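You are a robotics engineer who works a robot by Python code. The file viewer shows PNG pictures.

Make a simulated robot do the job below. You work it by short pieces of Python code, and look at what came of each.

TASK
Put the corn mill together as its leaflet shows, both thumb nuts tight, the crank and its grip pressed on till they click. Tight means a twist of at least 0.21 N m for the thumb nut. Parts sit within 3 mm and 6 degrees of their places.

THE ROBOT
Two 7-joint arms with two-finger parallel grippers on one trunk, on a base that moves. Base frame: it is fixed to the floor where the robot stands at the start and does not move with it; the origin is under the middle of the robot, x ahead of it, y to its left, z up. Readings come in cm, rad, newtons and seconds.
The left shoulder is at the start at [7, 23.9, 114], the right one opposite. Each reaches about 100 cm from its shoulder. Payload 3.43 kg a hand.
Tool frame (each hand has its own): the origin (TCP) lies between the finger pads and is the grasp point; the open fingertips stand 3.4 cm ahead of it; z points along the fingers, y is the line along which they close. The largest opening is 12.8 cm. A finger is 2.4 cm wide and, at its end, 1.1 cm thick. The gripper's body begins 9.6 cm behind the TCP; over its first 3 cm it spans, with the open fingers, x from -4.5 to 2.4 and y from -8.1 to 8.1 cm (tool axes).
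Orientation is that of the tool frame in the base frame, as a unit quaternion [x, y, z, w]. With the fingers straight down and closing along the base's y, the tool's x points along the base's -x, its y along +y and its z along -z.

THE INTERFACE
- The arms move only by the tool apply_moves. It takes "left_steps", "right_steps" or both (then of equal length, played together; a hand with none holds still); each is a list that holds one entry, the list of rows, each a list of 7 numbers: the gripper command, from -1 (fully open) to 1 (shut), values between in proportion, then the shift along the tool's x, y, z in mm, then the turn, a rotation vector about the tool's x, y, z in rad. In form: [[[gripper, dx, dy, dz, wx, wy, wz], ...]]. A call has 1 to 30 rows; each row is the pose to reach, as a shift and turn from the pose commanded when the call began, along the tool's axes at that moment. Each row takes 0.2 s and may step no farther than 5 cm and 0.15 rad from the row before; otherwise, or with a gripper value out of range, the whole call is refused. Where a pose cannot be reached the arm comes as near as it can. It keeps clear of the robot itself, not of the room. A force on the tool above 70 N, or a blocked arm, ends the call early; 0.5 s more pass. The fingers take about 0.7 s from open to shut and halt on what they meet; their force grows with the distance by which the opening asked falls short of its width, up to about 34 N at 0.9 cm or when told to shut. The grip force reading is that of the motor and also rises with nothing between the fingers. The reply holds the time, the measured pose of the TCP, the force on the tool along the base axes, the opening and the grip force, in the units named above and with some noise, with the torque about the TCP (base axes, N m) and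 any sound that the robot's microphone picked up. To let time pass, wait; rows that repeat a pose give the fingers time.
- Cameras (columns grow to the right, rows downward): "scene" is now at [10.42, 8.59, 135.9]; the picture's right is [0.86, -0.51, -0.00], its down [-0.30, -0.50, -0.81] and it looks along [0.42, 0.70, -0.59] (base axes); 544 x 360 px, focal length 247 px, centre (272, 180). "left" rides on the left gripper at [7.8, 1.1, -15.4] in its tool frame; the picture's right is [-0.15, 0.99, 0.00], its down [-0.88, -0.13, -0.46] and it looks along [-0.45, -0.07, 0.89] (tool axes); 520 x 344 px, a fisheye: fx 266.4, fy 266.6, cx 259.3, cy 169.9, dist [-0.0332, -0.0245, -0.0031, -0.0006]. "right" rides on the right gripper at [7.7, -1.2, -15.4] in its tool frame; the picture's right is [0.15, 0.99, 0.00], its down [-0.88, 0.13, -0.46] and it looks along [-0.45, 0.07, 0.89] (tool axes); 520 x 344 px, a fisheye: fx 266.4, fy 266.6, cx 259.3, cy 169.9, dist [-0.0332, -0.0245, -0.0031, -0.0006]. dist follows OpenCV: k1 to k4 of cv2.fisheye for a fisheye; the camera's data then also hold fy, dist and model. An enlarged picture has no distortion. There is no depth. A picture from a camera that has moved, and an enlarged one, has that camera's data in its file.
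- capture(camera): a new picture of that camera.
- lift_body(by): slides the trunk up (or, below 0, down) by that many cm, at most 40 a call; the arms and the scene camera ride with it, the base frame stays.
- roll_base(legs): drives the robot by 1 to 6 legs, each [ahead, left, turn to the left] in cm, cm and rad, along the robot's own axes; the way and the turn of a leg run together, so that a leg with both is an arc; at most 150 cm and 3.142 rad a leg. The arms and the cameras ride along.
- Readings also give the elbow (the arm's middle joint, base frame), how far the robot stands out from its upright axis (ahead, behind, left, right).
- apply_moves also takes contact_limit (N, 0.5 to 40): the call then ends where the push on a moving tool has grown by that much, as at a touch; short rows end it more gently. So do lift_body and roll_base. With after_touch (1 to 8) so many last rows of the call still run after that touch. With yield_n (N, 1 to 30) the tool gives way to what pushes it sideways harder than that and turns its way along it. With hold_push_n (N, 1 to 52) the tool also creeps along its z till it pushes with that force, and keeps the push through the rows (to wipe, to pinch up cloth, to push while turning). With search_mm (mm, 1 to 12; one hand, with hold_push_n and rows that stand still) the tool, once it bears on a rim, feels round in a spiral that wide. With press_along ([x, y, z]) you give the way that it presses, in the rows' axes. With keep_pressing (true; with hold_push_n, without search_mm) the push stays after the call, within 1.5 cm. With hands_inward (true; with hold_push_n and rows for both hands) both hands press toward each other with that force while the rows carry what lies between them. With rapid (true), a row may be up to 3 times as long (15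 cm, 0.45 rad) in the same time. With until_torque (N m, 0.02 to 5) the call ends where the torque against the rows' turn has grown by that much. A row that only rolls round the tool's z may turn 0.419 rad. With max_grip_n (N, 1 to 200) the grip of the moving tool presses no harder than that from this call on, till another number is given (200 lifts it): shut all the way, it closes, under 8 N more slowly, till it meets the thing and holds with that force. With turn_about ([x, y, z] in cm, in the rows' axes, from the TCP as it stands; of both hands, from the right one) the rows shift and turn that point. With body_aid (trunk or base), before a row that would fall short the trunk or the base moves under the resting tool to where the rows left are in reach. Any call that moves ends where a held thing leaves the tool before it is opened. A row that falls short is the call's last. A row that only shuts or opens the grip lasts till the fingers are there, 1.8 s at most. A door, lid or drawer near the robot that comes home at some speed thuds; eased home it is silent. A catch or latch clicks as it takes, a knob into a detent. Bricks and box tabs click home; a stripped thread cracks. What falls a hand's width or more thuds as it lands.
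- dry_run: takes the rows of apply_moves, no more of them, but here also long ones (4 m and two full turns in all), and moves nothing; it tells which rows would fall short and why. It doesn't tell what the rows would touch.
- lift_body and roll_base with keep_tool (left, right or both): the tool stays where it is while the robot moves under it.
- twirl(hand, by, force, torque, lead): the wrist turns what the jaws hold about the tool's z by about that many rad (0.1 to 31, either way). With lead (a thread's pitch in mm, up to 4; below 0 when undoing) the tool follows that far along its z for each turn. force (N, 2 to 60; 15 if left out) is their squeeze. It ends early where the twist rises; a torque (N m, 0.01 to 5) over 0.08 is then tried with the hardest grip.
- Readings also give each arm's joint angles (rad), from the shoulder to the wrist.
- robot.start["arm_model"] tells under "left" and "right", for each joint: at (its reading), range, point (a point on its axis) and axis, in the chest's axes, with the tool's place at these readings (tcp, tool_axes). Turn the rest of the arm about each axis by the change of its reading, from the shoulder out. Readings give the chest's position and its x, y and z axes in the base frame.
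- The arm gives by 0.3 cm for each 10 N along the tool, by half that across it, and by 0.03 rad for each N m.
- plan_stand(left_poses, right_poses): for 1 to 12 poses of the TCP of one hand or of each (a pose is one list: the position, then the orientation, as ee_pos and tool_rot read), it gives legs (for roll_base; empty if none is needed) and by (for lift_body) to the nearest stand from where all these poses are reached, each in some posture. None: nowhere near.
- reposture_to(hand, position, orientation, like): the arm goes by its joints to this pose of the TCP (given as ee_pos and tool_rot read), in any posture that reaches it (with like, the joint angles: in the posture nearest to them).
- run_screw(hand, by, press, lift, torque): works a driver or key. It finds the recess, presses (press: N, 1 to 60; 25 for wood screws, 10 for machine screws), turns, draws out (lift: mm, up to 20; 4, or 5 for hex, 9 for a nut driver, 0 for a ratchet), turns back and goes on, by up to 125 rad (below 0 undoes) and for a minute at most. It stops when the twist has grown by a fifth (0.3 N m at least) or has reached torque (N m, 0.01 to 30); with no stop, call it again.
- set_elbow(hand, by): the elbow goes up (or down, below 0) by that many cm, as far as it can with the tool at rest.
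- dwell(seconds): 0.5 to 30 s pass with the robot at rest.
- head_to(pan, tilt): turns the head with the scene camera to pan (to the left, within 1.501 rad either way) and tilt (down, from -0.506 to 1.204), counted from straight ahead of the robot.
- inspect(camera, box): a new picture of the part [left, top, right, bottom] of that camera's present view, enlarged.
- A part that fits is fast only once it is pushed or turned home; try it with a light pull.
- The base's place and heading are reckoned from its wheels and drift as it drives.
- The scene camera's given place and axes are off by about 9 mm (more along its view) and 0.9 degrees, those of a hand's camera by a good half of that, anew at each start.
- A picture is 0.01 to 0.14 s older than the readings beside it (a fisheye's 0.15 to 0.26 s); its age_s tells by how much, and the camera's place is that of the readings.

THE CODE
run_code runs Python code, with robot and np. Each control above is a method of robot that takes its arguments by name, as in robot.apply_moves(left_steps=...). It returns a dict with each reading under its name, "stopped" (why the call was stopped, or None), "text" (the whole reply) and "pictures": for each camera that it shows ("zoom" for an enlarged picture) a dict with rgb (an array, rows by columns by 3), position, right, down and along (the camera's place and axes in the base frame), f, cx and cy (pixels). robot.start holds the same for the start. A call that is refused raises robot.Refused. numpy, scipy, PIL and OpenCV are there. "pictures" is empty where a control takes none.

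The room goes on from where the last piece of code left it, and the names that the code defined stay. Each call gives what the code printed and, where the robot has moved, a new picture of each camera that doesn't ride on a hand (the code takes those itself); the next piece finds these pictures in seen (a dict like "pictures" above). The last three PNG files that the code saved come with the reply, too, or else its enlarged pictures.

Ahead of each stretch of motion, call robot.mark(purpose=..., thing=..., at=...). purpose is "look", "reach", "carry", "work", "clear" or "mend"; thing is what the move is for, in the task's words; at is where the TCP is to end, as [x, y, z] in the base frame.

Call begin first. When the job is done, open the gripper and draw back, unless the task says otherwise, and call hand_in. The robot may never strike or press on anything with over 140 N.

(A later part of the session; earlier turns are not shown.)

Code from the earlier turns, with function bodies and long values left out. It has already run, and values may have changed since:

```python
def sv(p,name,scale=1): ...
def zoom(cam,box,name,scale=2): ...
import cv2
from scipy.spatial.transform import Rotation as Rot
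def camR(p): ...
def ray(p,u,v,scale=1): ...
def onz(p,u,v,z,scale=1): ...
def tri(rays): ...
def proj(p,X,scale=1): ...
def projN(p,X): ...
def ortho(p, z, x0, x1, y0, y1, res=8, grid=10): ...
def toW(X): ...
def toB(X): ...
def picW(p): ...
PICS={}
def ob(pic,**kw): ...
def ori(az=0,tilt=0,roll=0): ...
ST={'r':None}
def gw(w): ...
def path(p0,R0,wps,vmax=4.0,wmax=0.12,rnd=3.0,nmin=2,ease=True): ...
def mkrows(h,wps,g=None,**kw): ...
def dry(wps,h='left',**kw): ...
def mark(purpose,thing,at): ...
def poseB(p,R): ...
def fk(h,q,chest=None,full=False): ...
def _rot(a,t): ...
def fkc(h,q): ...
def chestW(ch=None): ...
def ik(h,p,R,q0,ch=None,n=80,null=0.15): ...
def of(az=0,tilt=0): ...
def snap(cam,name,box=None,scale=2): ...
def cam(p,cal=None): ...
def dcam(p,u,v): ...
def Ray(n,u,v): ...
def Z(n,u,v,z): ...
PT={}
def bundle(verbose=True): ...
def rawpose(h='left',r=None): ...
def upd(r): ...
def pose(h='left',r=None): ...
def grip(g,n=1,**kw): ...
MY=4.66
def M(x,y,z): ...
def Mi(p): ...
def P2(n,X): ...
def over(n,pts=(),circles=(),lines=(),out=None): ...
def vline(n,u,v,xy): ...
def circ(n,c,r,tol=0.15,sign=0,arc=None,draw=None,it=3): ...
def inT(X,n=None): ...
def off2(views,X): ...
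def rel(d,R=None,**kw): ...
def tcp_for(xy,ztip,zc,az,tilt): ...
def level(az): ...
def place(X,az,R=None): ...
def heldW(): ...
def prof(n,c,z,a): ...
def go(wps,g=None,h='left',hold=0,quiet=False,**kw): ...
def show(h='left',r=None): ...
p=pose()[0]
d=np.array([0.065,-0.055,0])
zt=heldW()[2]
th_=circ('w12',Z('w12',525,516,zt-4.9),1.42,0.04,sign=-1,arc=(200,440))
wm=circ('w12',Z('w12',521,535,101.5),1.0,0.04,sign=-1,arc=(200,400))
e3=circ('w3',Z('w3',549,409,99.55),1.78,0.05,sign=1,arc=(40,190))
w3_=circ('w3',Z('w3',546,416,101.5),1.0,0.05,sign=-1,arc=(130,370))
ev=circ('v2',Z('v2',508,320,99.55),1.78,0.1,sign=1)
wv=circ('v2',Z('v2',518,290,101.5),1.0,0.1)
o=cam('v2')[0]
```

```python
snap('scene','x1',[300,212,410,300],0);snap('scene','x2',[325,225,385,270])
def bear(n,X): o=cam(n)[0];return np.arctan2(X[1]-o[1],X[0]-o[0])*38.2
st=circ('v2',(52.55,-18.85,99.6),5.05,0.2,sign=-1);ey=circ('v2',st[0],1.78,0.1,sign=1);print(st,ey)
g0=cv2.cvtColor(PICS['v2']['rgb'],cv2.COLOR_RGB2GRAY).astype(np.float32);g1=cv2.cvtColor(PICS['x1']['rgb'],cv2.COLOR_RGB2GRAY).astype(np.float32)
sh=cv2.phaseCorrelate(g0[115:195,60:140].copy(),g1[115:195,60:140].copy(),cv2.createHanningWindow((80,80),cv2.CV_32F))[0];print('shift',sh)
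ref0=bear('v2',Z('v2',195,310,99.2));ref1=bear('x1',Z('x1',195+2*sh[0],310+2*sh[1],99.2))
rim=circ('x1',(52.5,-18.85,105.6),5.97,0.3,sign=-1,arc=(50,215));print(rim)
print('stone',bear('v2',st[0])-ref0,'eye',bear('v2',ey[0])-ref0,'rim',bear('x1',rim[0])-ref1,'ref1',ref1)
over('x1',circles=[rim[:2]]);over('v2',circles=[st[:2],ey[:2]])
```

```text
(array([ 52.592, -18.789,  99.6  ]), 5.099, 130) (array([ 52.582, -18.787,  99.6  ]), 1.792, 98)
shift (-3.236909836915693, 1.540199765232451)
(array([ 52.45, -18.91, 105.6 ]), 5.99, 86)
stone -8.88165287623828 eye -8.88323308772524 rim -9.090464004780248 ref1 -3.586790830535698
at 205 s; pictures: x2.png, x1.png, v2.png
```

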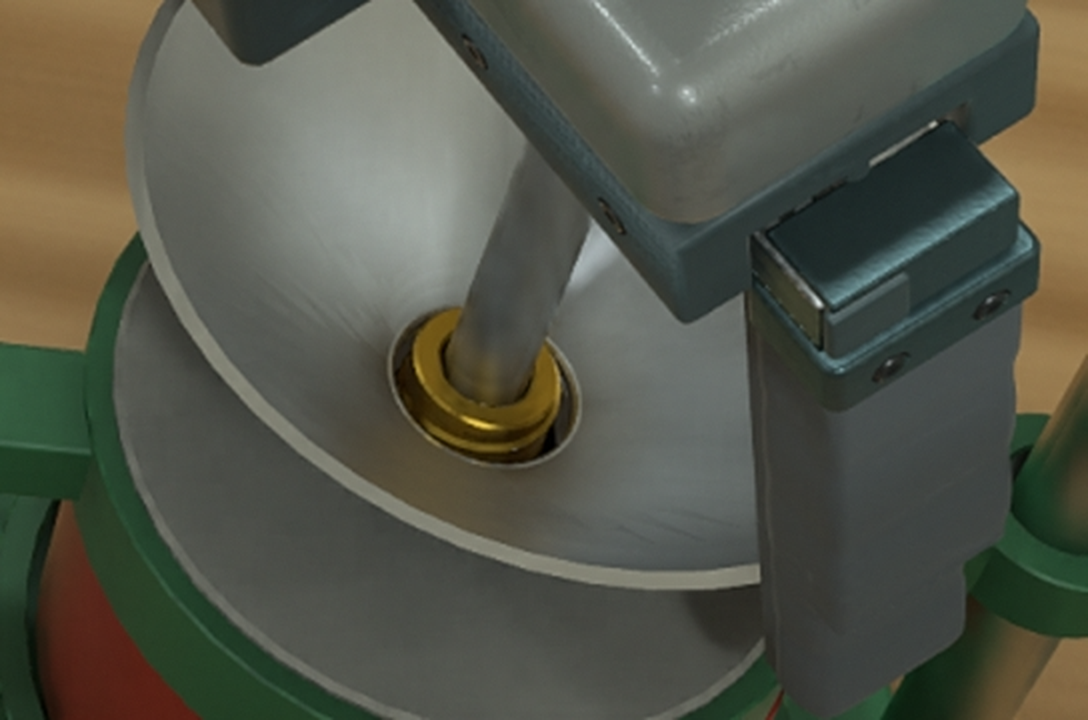

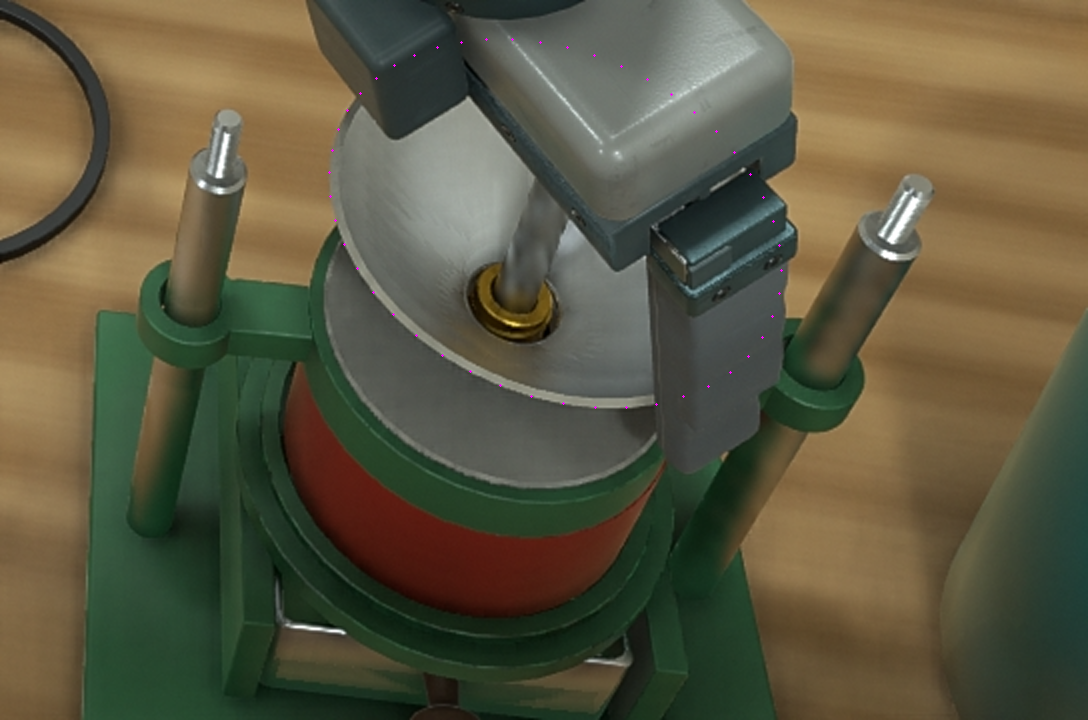

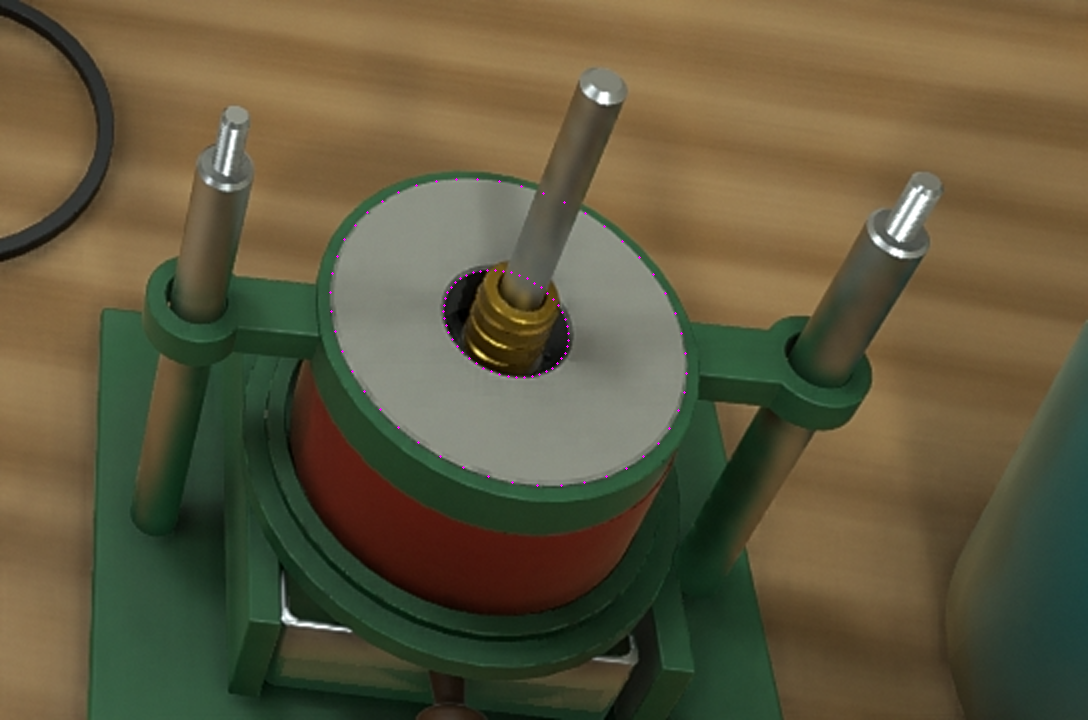

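```python
print('throat',bear('x2',Z('x2',485,388,100.7))-ref1)
p=pose()[0];d=np.array([0.05,0.095,0])
go([(p+d+[0,0,0.05],None),(p+d+[0,0,-1.4],None)],vmax=0.12,rnd=0,ease=False,contact_limit=3.5)
print(heldW())
snap('right','x3',[235,115,305,185]);
```

```text
throat -9.118328246343886
t 207.8 p [ 51.921 -18.469 106.243] az/tilt/side -55.05 20.03 0.05 F [-0.2 -0.6  1.8] T [-0.07  0.01 -0.03] w 11.71 gf 12.8 
   q [1.695, 0.211, -1.805, 2.025, -1.843, 1.107, 0.937] ["stopped in row 12 (left hand): the force on the tool changed by as much as was asked; the commanded pose now lies on the row's line, as far along as the tool got"]
[ 52.28  -18.953 104.782]
at 208 s; pictures: scene, x3.png
```

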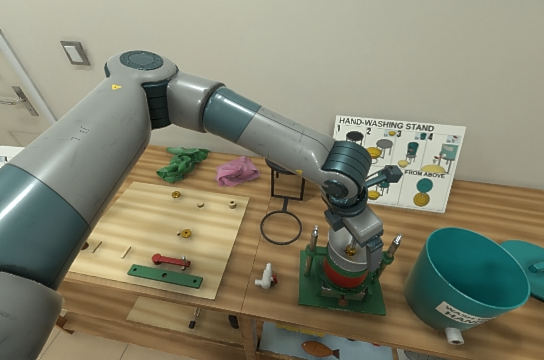

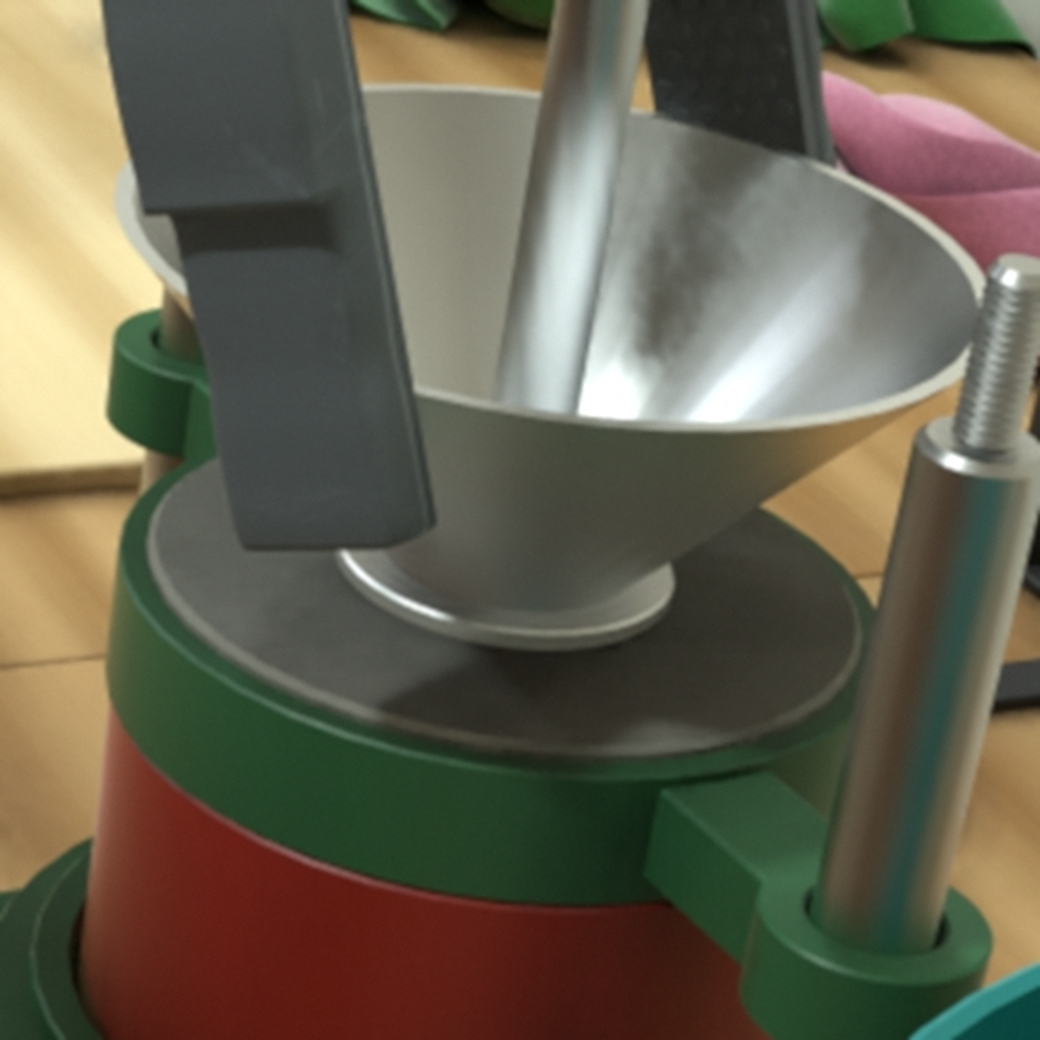

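```python
p=pose()[0]
mark('clear','hopper',p+[0,0,10])
grip(-1)
go([(p+[0,0,10],None)],vmax=2.5,quiet=True)
Rg=of(-89.4,0);pg=np.array([43.6,28.72,89.25])
mark('reach','cross bar',pg)
w=[((53,-5,117),of(-62,15),gw(3.9)),(pg+[2,-3,14],Rg,gw(3.9)),(pg+[0,0,3.3],Rg,gw(3.9))]
go(w,rnd=5,hold=2);print(toW(ST['r']['left_elbow']))
snap('left','y1',[135,20,395,260],0)
bm=circ('y1',PT['brM'],0.66,0.35,sign=0);bR=circ('y1',PT['brR'],0.48,0.3);bL=circ('y1',PT['brL'],0.48,0.3);print(bm,bR,bL);over('y1',circles=[bm[:2],bR[:2],bL[:2]])
snap('scene','y2',[300,212,410,300]);snap('right','y3',[170,95,220,145]);
```

```text
t 208.4 p [ 51.907 -18.473 106.244] az/tilt/side -55.02 19.98 0.00 F [ 0.1 -0.4 -0.2] T [-0.008 -0.006 -0.01 ] w 12.8 gf 0.0 
   q [1.695, 0.211, -1.805, 2.023, -1.843, 1.107, 0.937] []
t 215.1 p [44.099 28.89  92.625] az/tilt/side -89.55 -0.20 -0.14 F [-1.1 -0.5 -0.1] T [ 0.006 -0.008  0.   ] w 3.91 gf 0.0 
   q [1.536, 1.216, -2.037, 2.217, -1.897, 1.192, -0.497] []
[ 26.12  54.26 130.01]
(array([43.761, 28.721, 86.596]), 0.717, 143) (array([43.851, 19.774, 86.576]), 0.53, 144) (array([43.671, 37.675, 86.575]), 0.499, 144)
at 215 s; pictures: scene, y1.png, y2.png, y3.png
```

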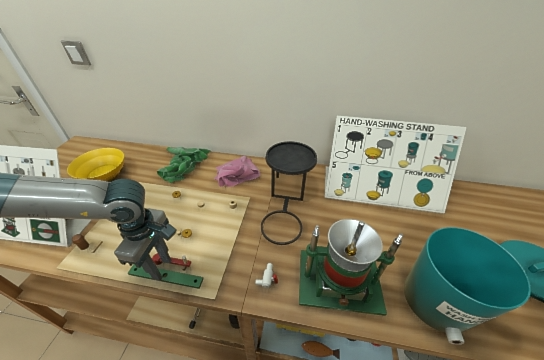

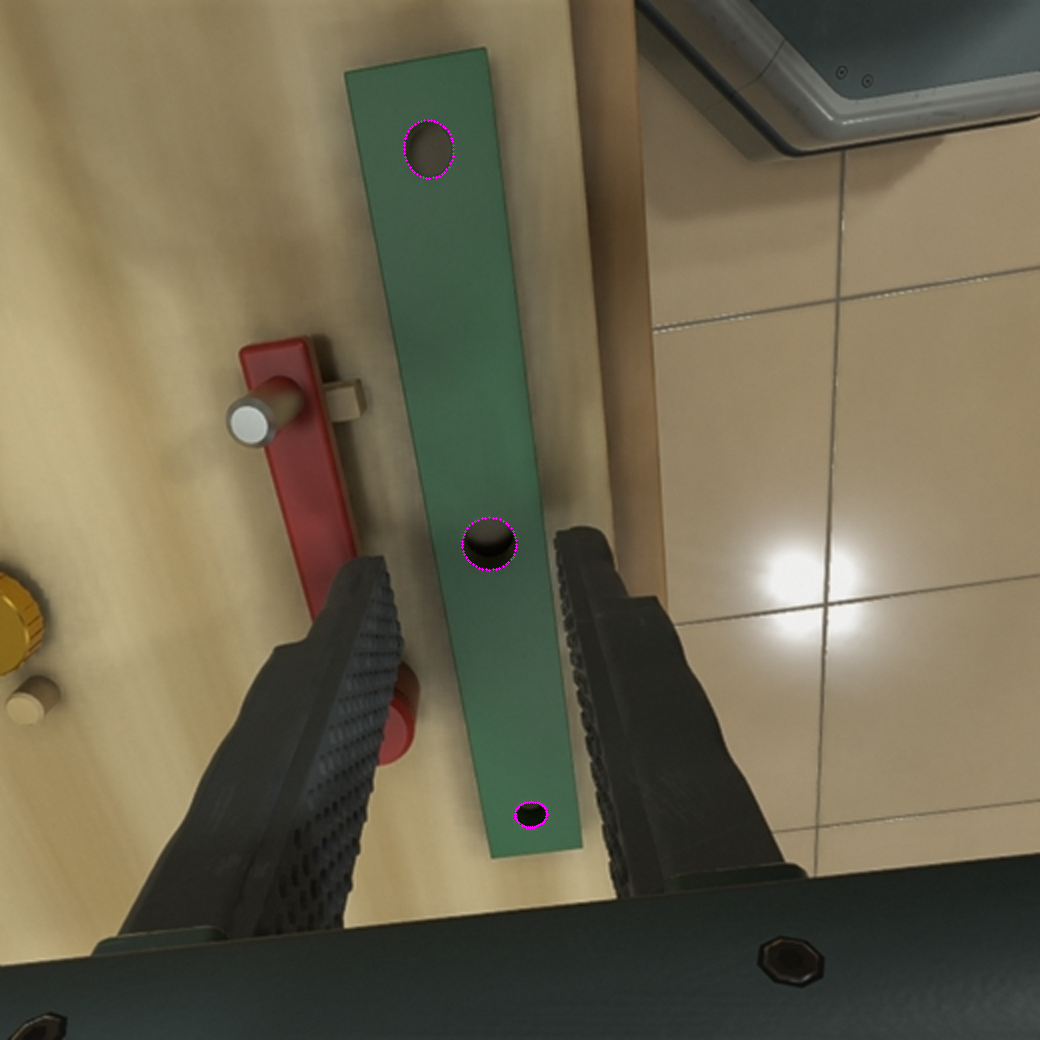

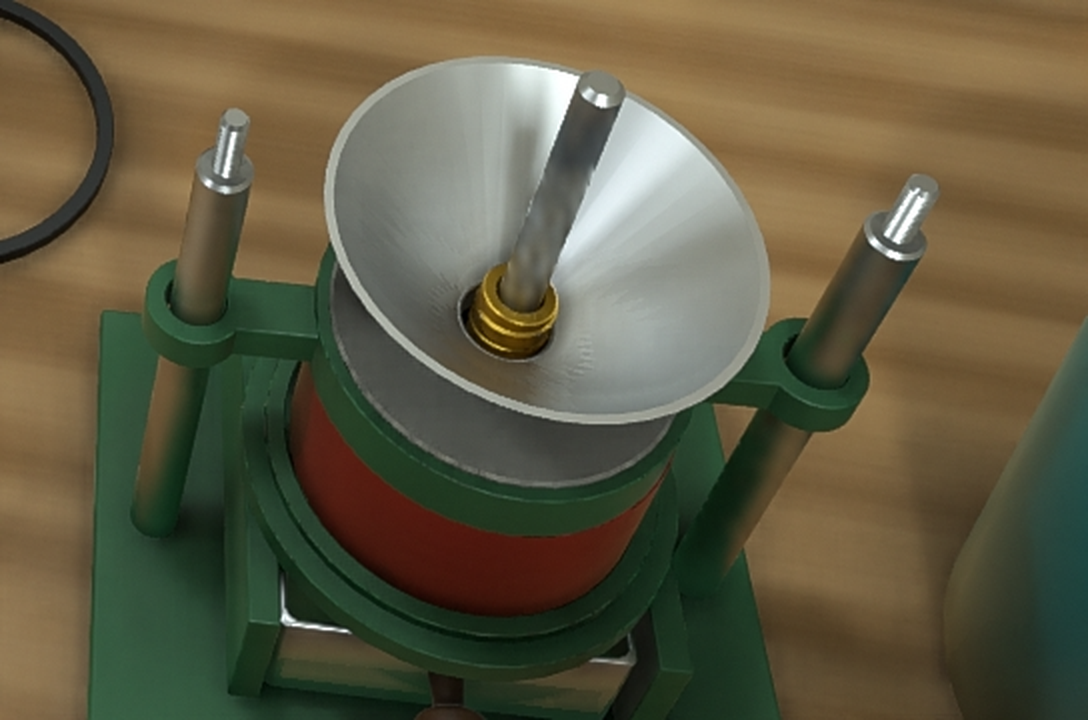

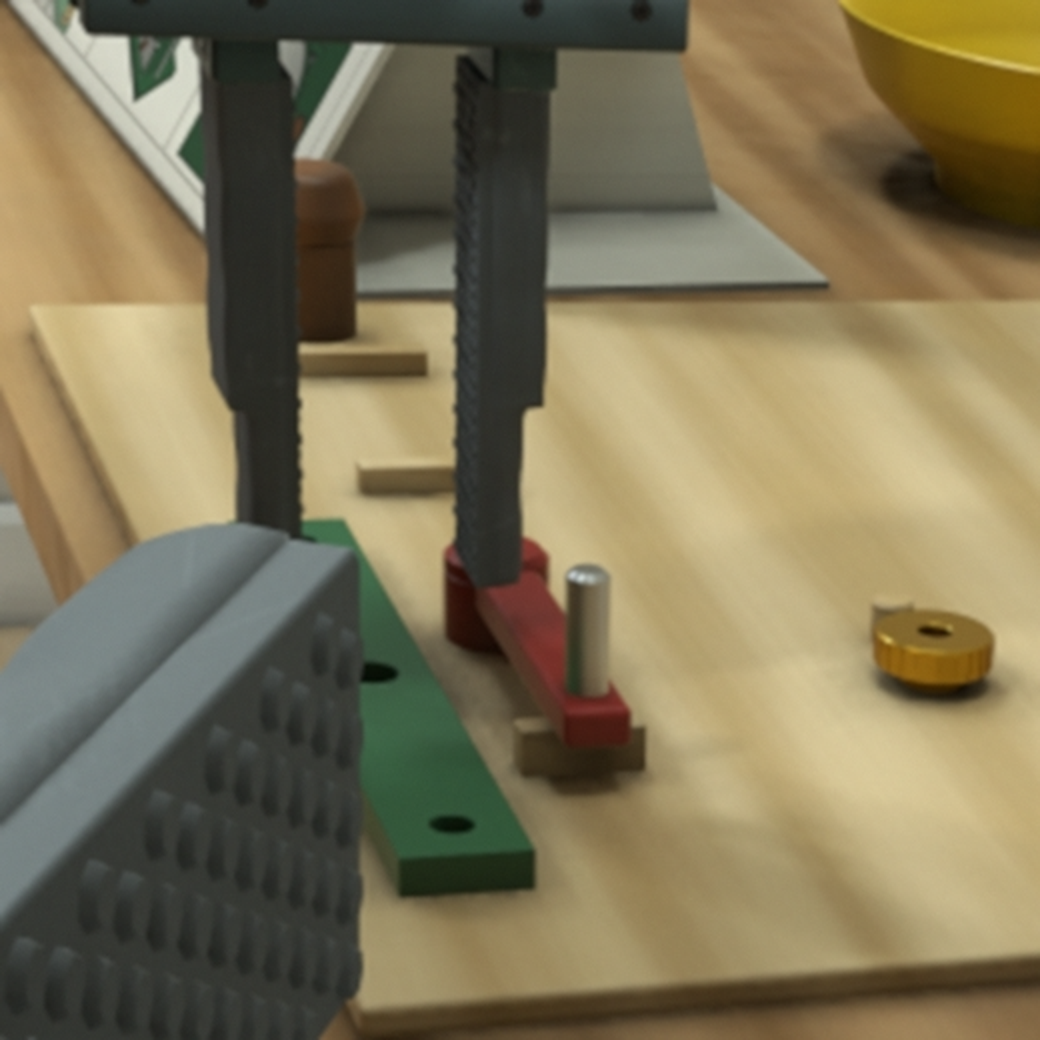

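```python
go([((43.68,28.72,91.3),Rg)],nmin=3,hold=1)
snap('left','y4',[135,20,395,260],0);bm=circ('y4',bm[0],0.71,0.3);print(bm,inT(bm[0]))
assert bm[2]>100
pg=np.array([bm[0][0]-0.08,bm[0][1],89.2])
go([(np.r_[pg[:2],91.0],Rg),(pg,Rg)],vmax=0.3,ease=False,rnd=0,contact_limit=2.5)
snap('left','y5',[135,20,395,260],0);bm=circ('y5',bm[0],0.71,0.3);print(bm,inT(bm[0]))
assert pose()[0][2]<89.45
grip(1,max_grip_n=200)
snap('left','y6',[135,10,395,260],0);bm=circ('y6',bm[0],0.71,0.2);bR=circ('y6',bm[0]+[0.09,-8.97,0],0.53,0.2);bL=circ('y6',bm[0]+[-0.09,8.97,0],0.5,0.2);print(bm,bR,bL);over('y6',circles=[bm[:2],bR[:2],bL[:2]])
snap('right','y7',[170,95,220,145]);
```

```text
t 216.5 p [43.555 28.803 91.184] az/tilt/side -89.60 0.16 -0.20 F [-0.   0.2 -0.3] T [ 0.04 -0.02  0.02] w 3.91 gf 0.1 
   q [1.503, 1.215, -2.044, 2.215, -1.93, 1.162, -0.485] []
(array([43.743, 28.846, 86.596]), 0.715, 144) [-0.055 -0.203  4.587]
t 218.4 p [43.643 28.844 89.201] az/tilt/side -89.04 0.04 0.26 F [0.2 0.  0.2] T [-0.002 -0.014  0.   ] w 3.91 gf 0.4 
   q [1.459, 1.197, -2.049, 2.187, -1.976, 1.127, -0.463] []
(array([43.683, 28.788, 86.596]), 0.709, 139) [ 0.054 -0.028  2.605]
t 219.3 p [43.79  28.619 89.262] az/tilt/side -88.97 0.09 0.20 F [-0.2 -0.3 -0.2] T [ 0.028  0.046 -0.01 ] w 2.98 gf 33.9 
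   q [1.459, 1.197, -2.049, 2.189, -1.974, 1.129, -0.463] []
(array([43.797, 28.676, 86.596]), 0.721, 135) (array([43.916, 19.754, 86.596]), 0.527, 144) (array([43.686, 37.596, 86.596]), 0.498, 106)
at 219 s; pictures: scene, y6.png, y7.png
```

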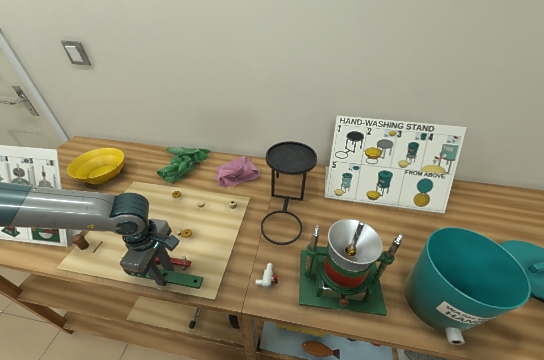

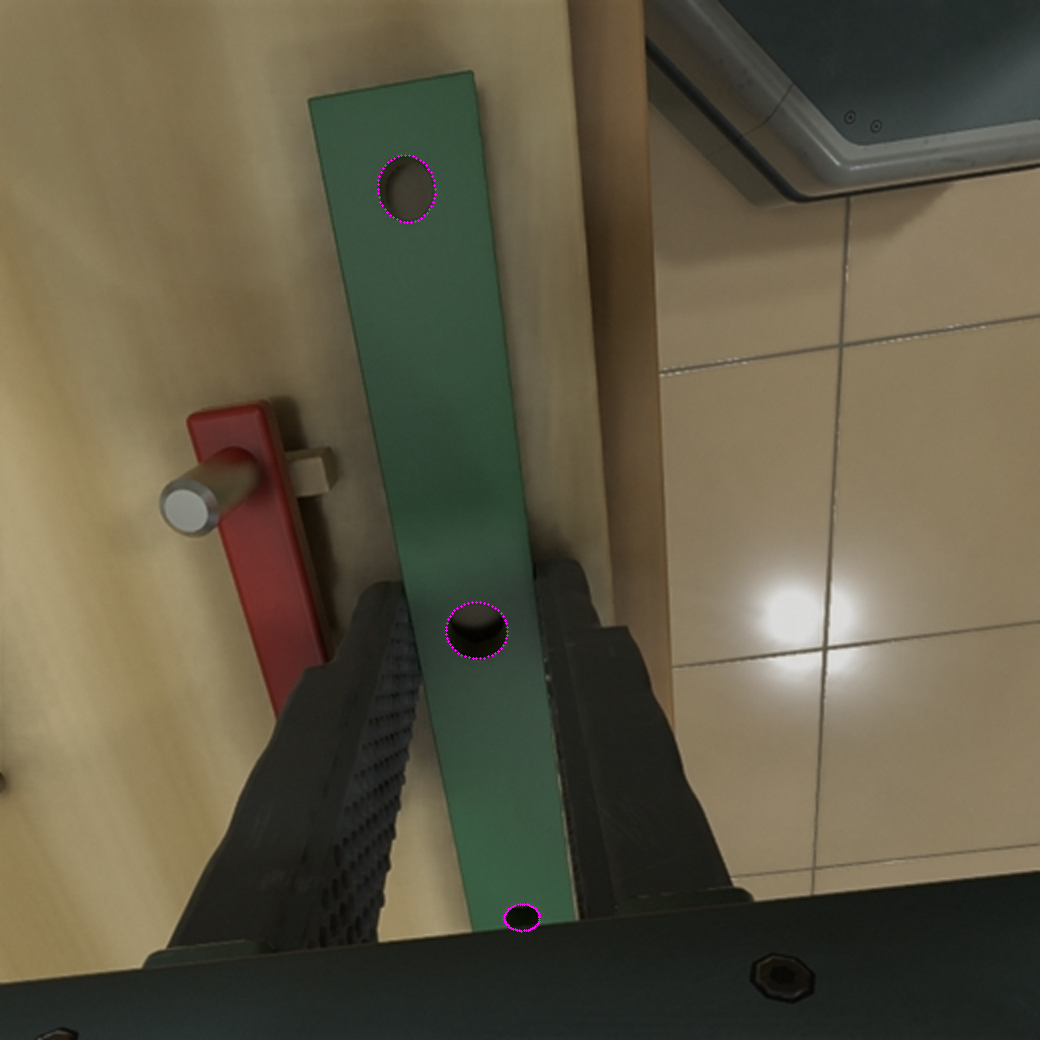

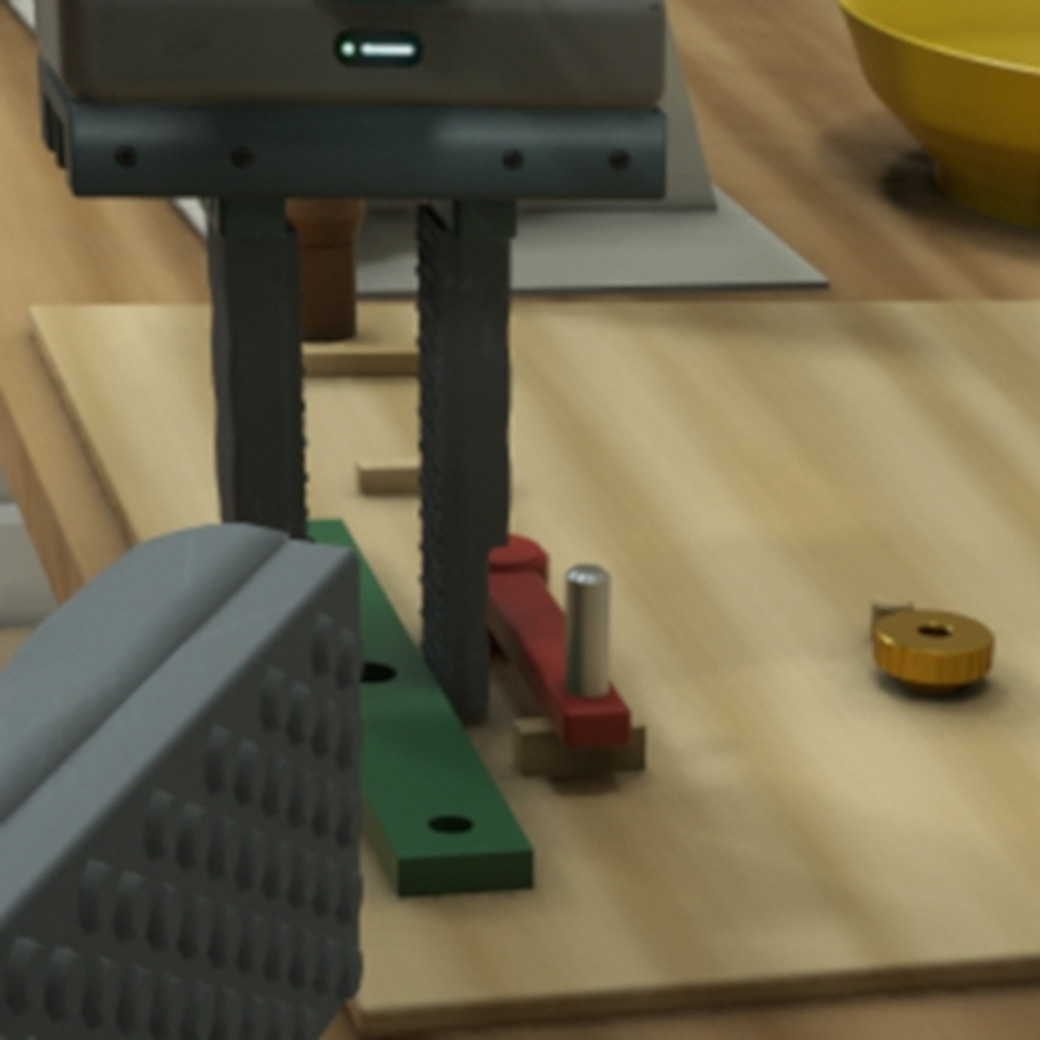

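```python
o=cam('y6')[0]
k=17.98/np.linalg.norm(bR[0]-bL[0]);Bm,BR,BL=[o+(x[0]-o)*k for x in (bm,bR,bL)];print(Bm,inT(Bm),inT(BR),inT(BL))
HELD=dict(c=inT(Bm),up=pose()[1].T@np.array([0,0,1.]),e=inT(BR),l=inT(BL))
v=level(-85)@(HELD['l']-HELD['e']);yaw=np.degrees(np.arctan2(-v[0],v[1]));AZ=-85+MY-yaw;print(yaw,AZ)
pt,Rt=place((52.45,-18.85,112.5),AZ)
p=pose()[0]
w=[(p+[0,0,14],None),((50,16,116),Rt),(pt+[0,10,3],Rt),(pt+[0,0,2.5],Rt),(pt,Rt)]
mark('carry','cross bar',pt-[0,0,5.7])
go(w,rnd=5,hold=2,vmax=3.4)
snap('left','z1',[190,10,320,190]);snap('right','z2',[235,85,325,175]);snap('scene','z3',[300,190,420,265]);
```

```text
[43.807 28.732 86.464] [-0.116 -0.009  2.798] [8.875 0.033 2.812] [-9.105 -0.058  2.783]
4.710804661273327 -85.05080466127333
t 225.0 p [ 51.969 -19.18  115.149] az/tilt/side -85.56 -0.20 0.05 F [-0.1 -0.7 -4.7] T [-0.018  0.024  0.03 ] w 2.99 gf 33.9 
   q [1.857, 0.063, -1.717, 1.73, -1.309, 1.407, 0.129] []
at 225 s; pictures: scene, z1.png, z2.png, z3.png
```

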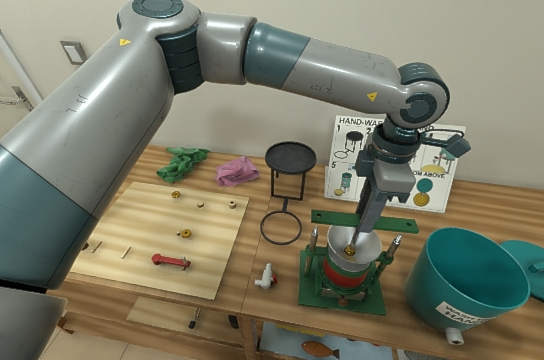

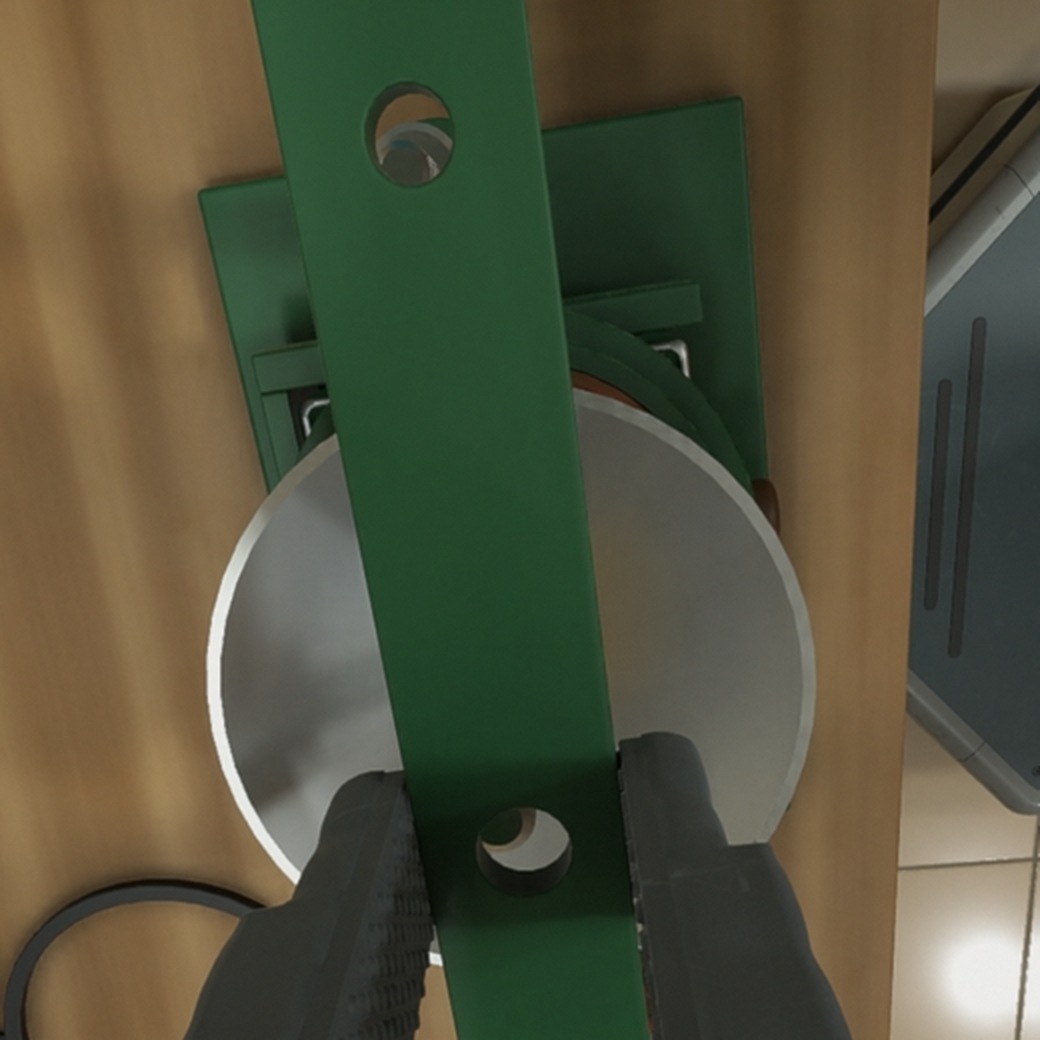

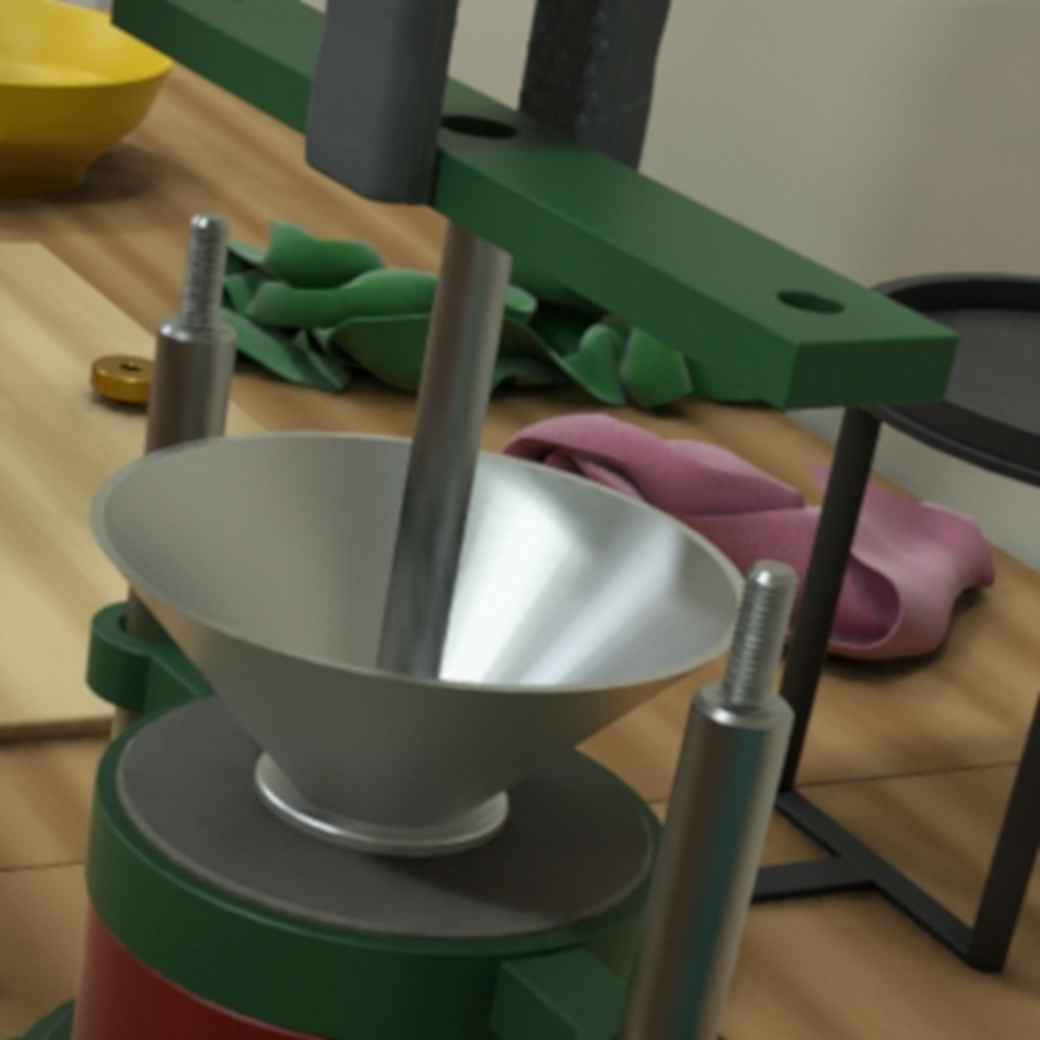

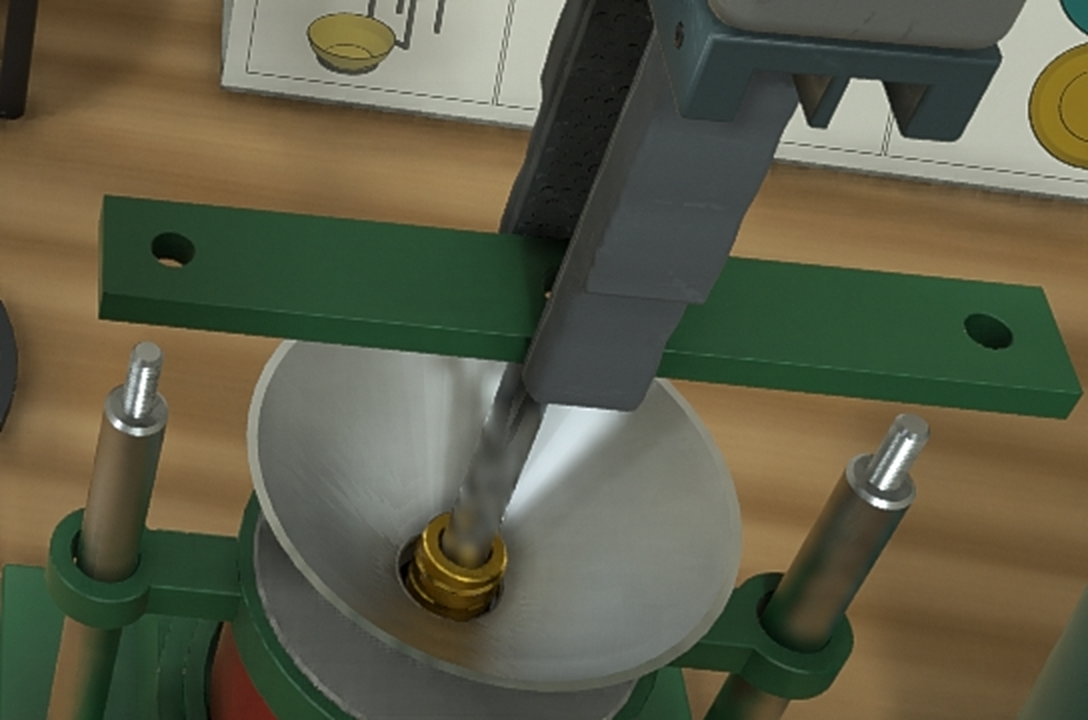

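```python
p,R=pose();e=p+R@HELD['e'];c=heldW()
eh=circ('z1',e,0.53,0.1);chh=circ('z1',c,0.72,0.1);print(e,eh,c,chh)
sR=Z('z1',404,163,108.05);sS=Z('z1',497,814,110.8);rim=circ('z1',(52.4,-19,104.8),5.97,0.4,sign=-1);print(sR,sS,rim)
print('dR',sR-eh[0],'dS',sS-chh[0])
a,b=Z('z1',198,189,86.12),Z('z1',743,95,86.12);print('plate yaw',np.degrees(np.arctan2(*(a-b)[[1,0]])),'bar yaw',np.degrees(np.arctan2(-(c-e)[0],(c-e)[1])))
print('right hole - stud',off2([('z2',(811,302),(772,570)),('z3',(988,331),(912,424))],PT['pRtip'])[:2],'mid',off2([('z2',(479,126),(474,270))],PT['hub'])[1],'left',off2([('z3',(173,250),(146,350))],PT['pLtip'])[1])
```

```text
[ 52.626 -28.021 112.305] (array([ 52.654, -28.032, 112.305]), 0.507, 119) [ 51.971 -19.054 112.351] (array([ 51.986, -19.05 , 112.351]), 0.703, 131)
[ 53.123 -28.053 108.05 ] [ 52.427 -19.061 110.8  ] (array([ 52.376, -18.9  , 104.8  ]), 5.989, 84)
dR [ 0.469 -0.021 -4.255] dS [ 0.441 -0.011 -1.551]
plate yaw 4.59099026321389 bar yaw 4.17486926113806
right hole - stud (array([-0.5  , -0.125]), array([ 0.316, -0.359])) mid [0.312] left [-0.152]
at 225 s; pictures: none, as the robot has not moved
```

```python
def adj(d,yaw=0):
    p,R=pose();Rn=Rot.from_euler('z',yaw,degrees=True).as_matrix()@R;return heldW()+np.array(d,float)-Rn@HELD['c'],Rn
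go([adj((0.45,0.02,-0.3),0.33)],nmin=3,hold=1)
snap('left','z4',[190,10,320,190]);snap('left','z5',[220,120,295,195]);snap('right','z6',[235,85,325,175]);
```

```text
t 226.1 p [ 52.572 -18.987 114.964] az/tilt/side -85.16 -0.18 -0.03 F [-0.3  0.  -4. ] T [0.008 0.006 0.02 ] w 2.99 gf 34.2 
   q [1.852, 0.065, -1.721, 1.716, -1.311, 1.408, 0.124] []
at 226 s; pictures: scene, z4.png, z5.png, z6.png
```

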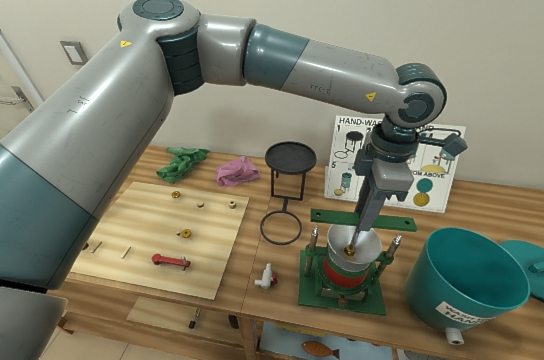

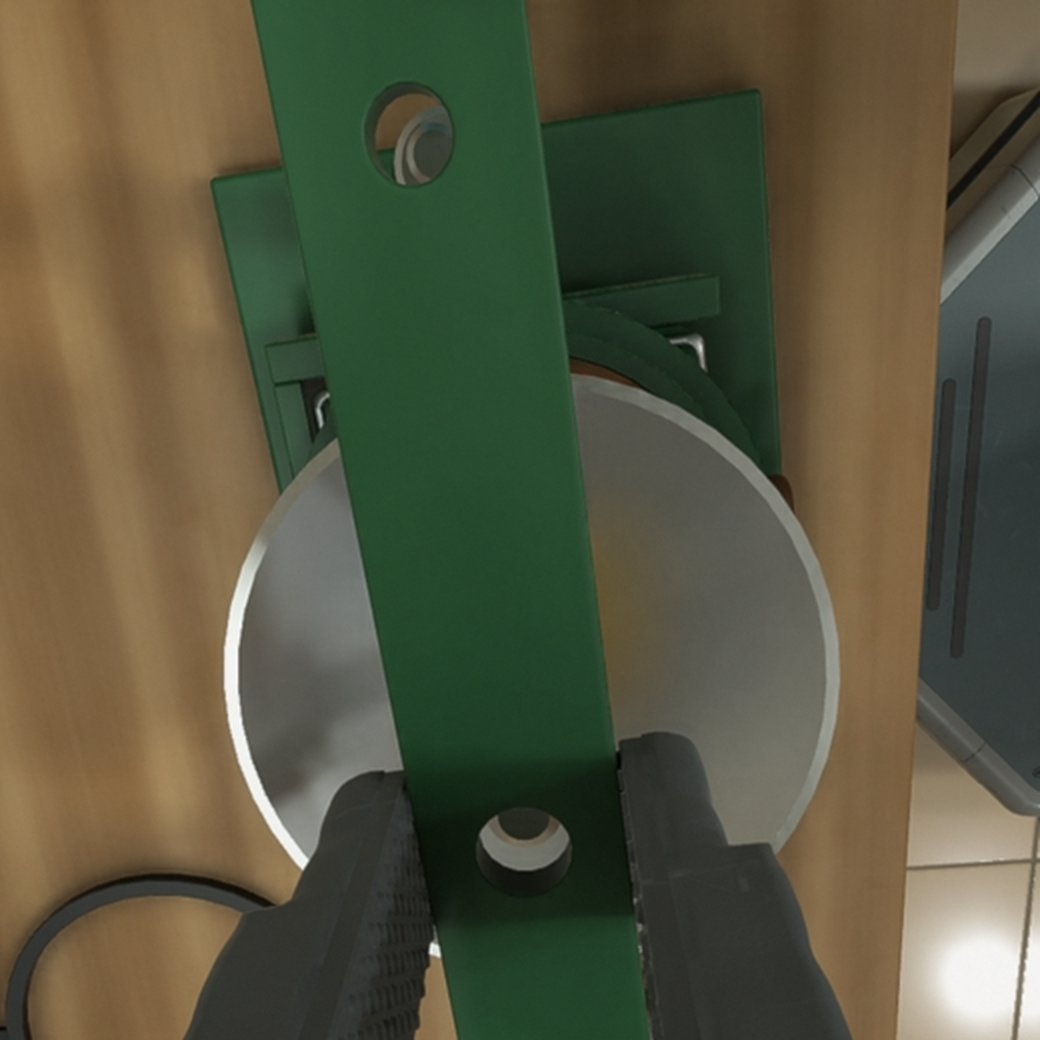

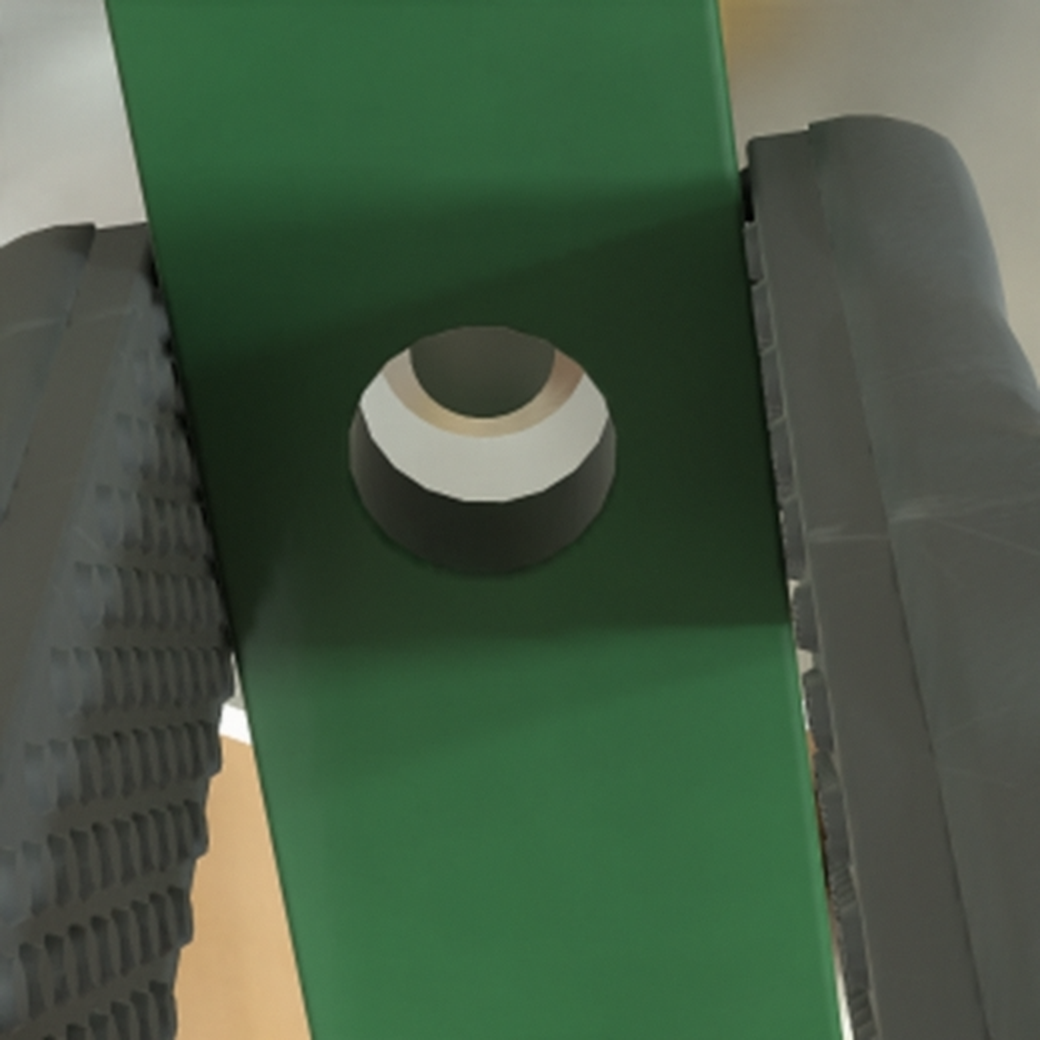

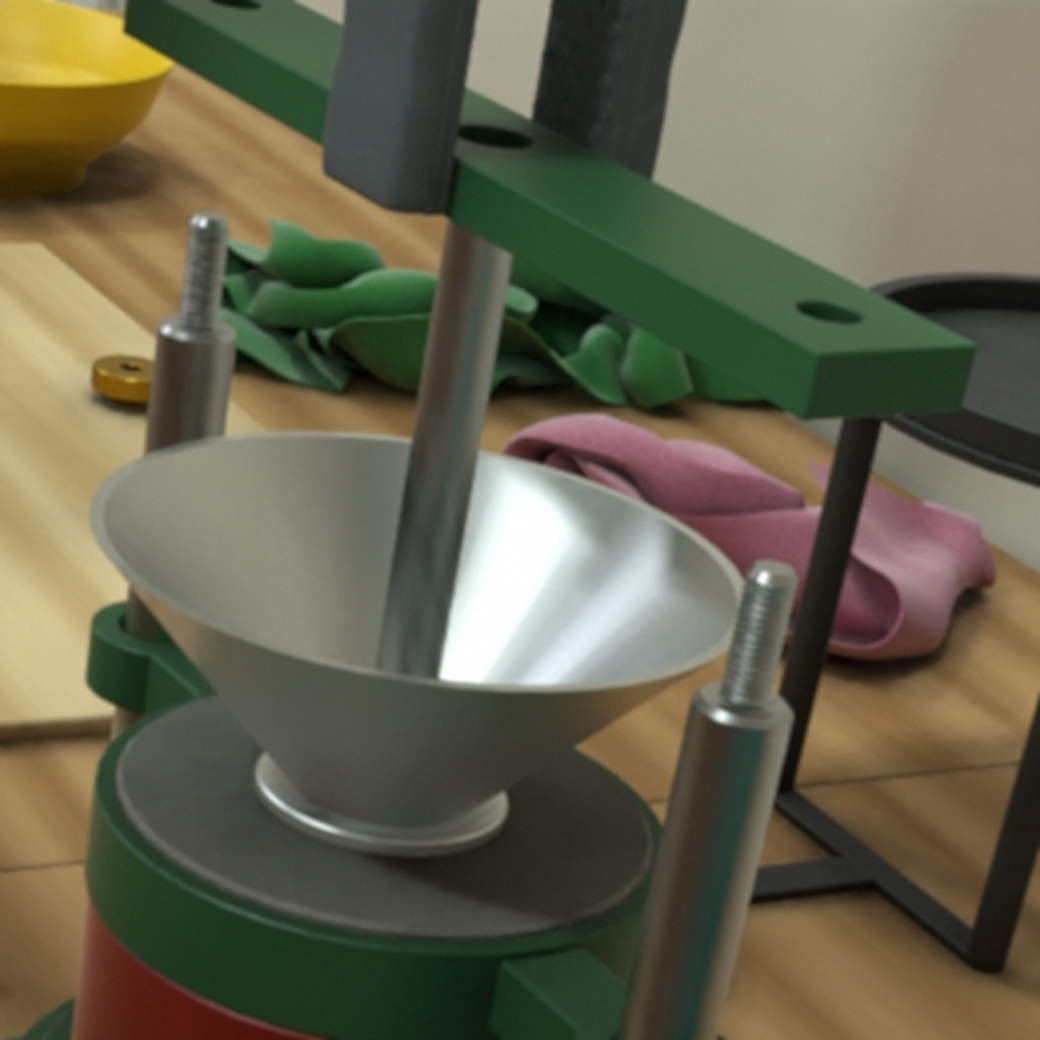

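```python
p,R=pose();e=p+R@HELD['e'];c=heldW()
eh=circ('z4',e,0.51,0.1);chh=circ('z5',c,0.71,0.1)
dR=Z('z4',436,152,108.05)-eh[0];dS=Z('z5',482,350,110.8)-chh[0];print(dR,dS)
d=(dR+dS)/2;d[2]=0
assert np.linalg.norm(d)<0.3
go([adj(d+[0,0,-0.1]),adj(d+[0,0,109.3-c[2]])],vmax=0.25,ease=False,rnd=0,contact_limit=4)
print(heldW())
snap('left','z7',[190,10,320,190]);snap('right','z8',[235,85,325,175]);snap('scene','z9',[300,190,420,265]);
```

```text
[-0.024 -0.11  -4.074] [ 0.023 -0.023 -1.367]
t 228.9 p [ 52.407 -19.026 112.083] az/tilt/side -85.15 -0.25 -0.04 F [ 0.2  0.9 -4.4] T [ 0.014 -0.002  0.   ] w 2.99 gf 34.2 
   q [1.813, 0.059, -1.751, 1.728, -1.356, 1.377, 0.14] []
[ 52.404 -18.897 109.286]
at 229 s; pictures: scene, z7.png, z8.png, z9.png
```

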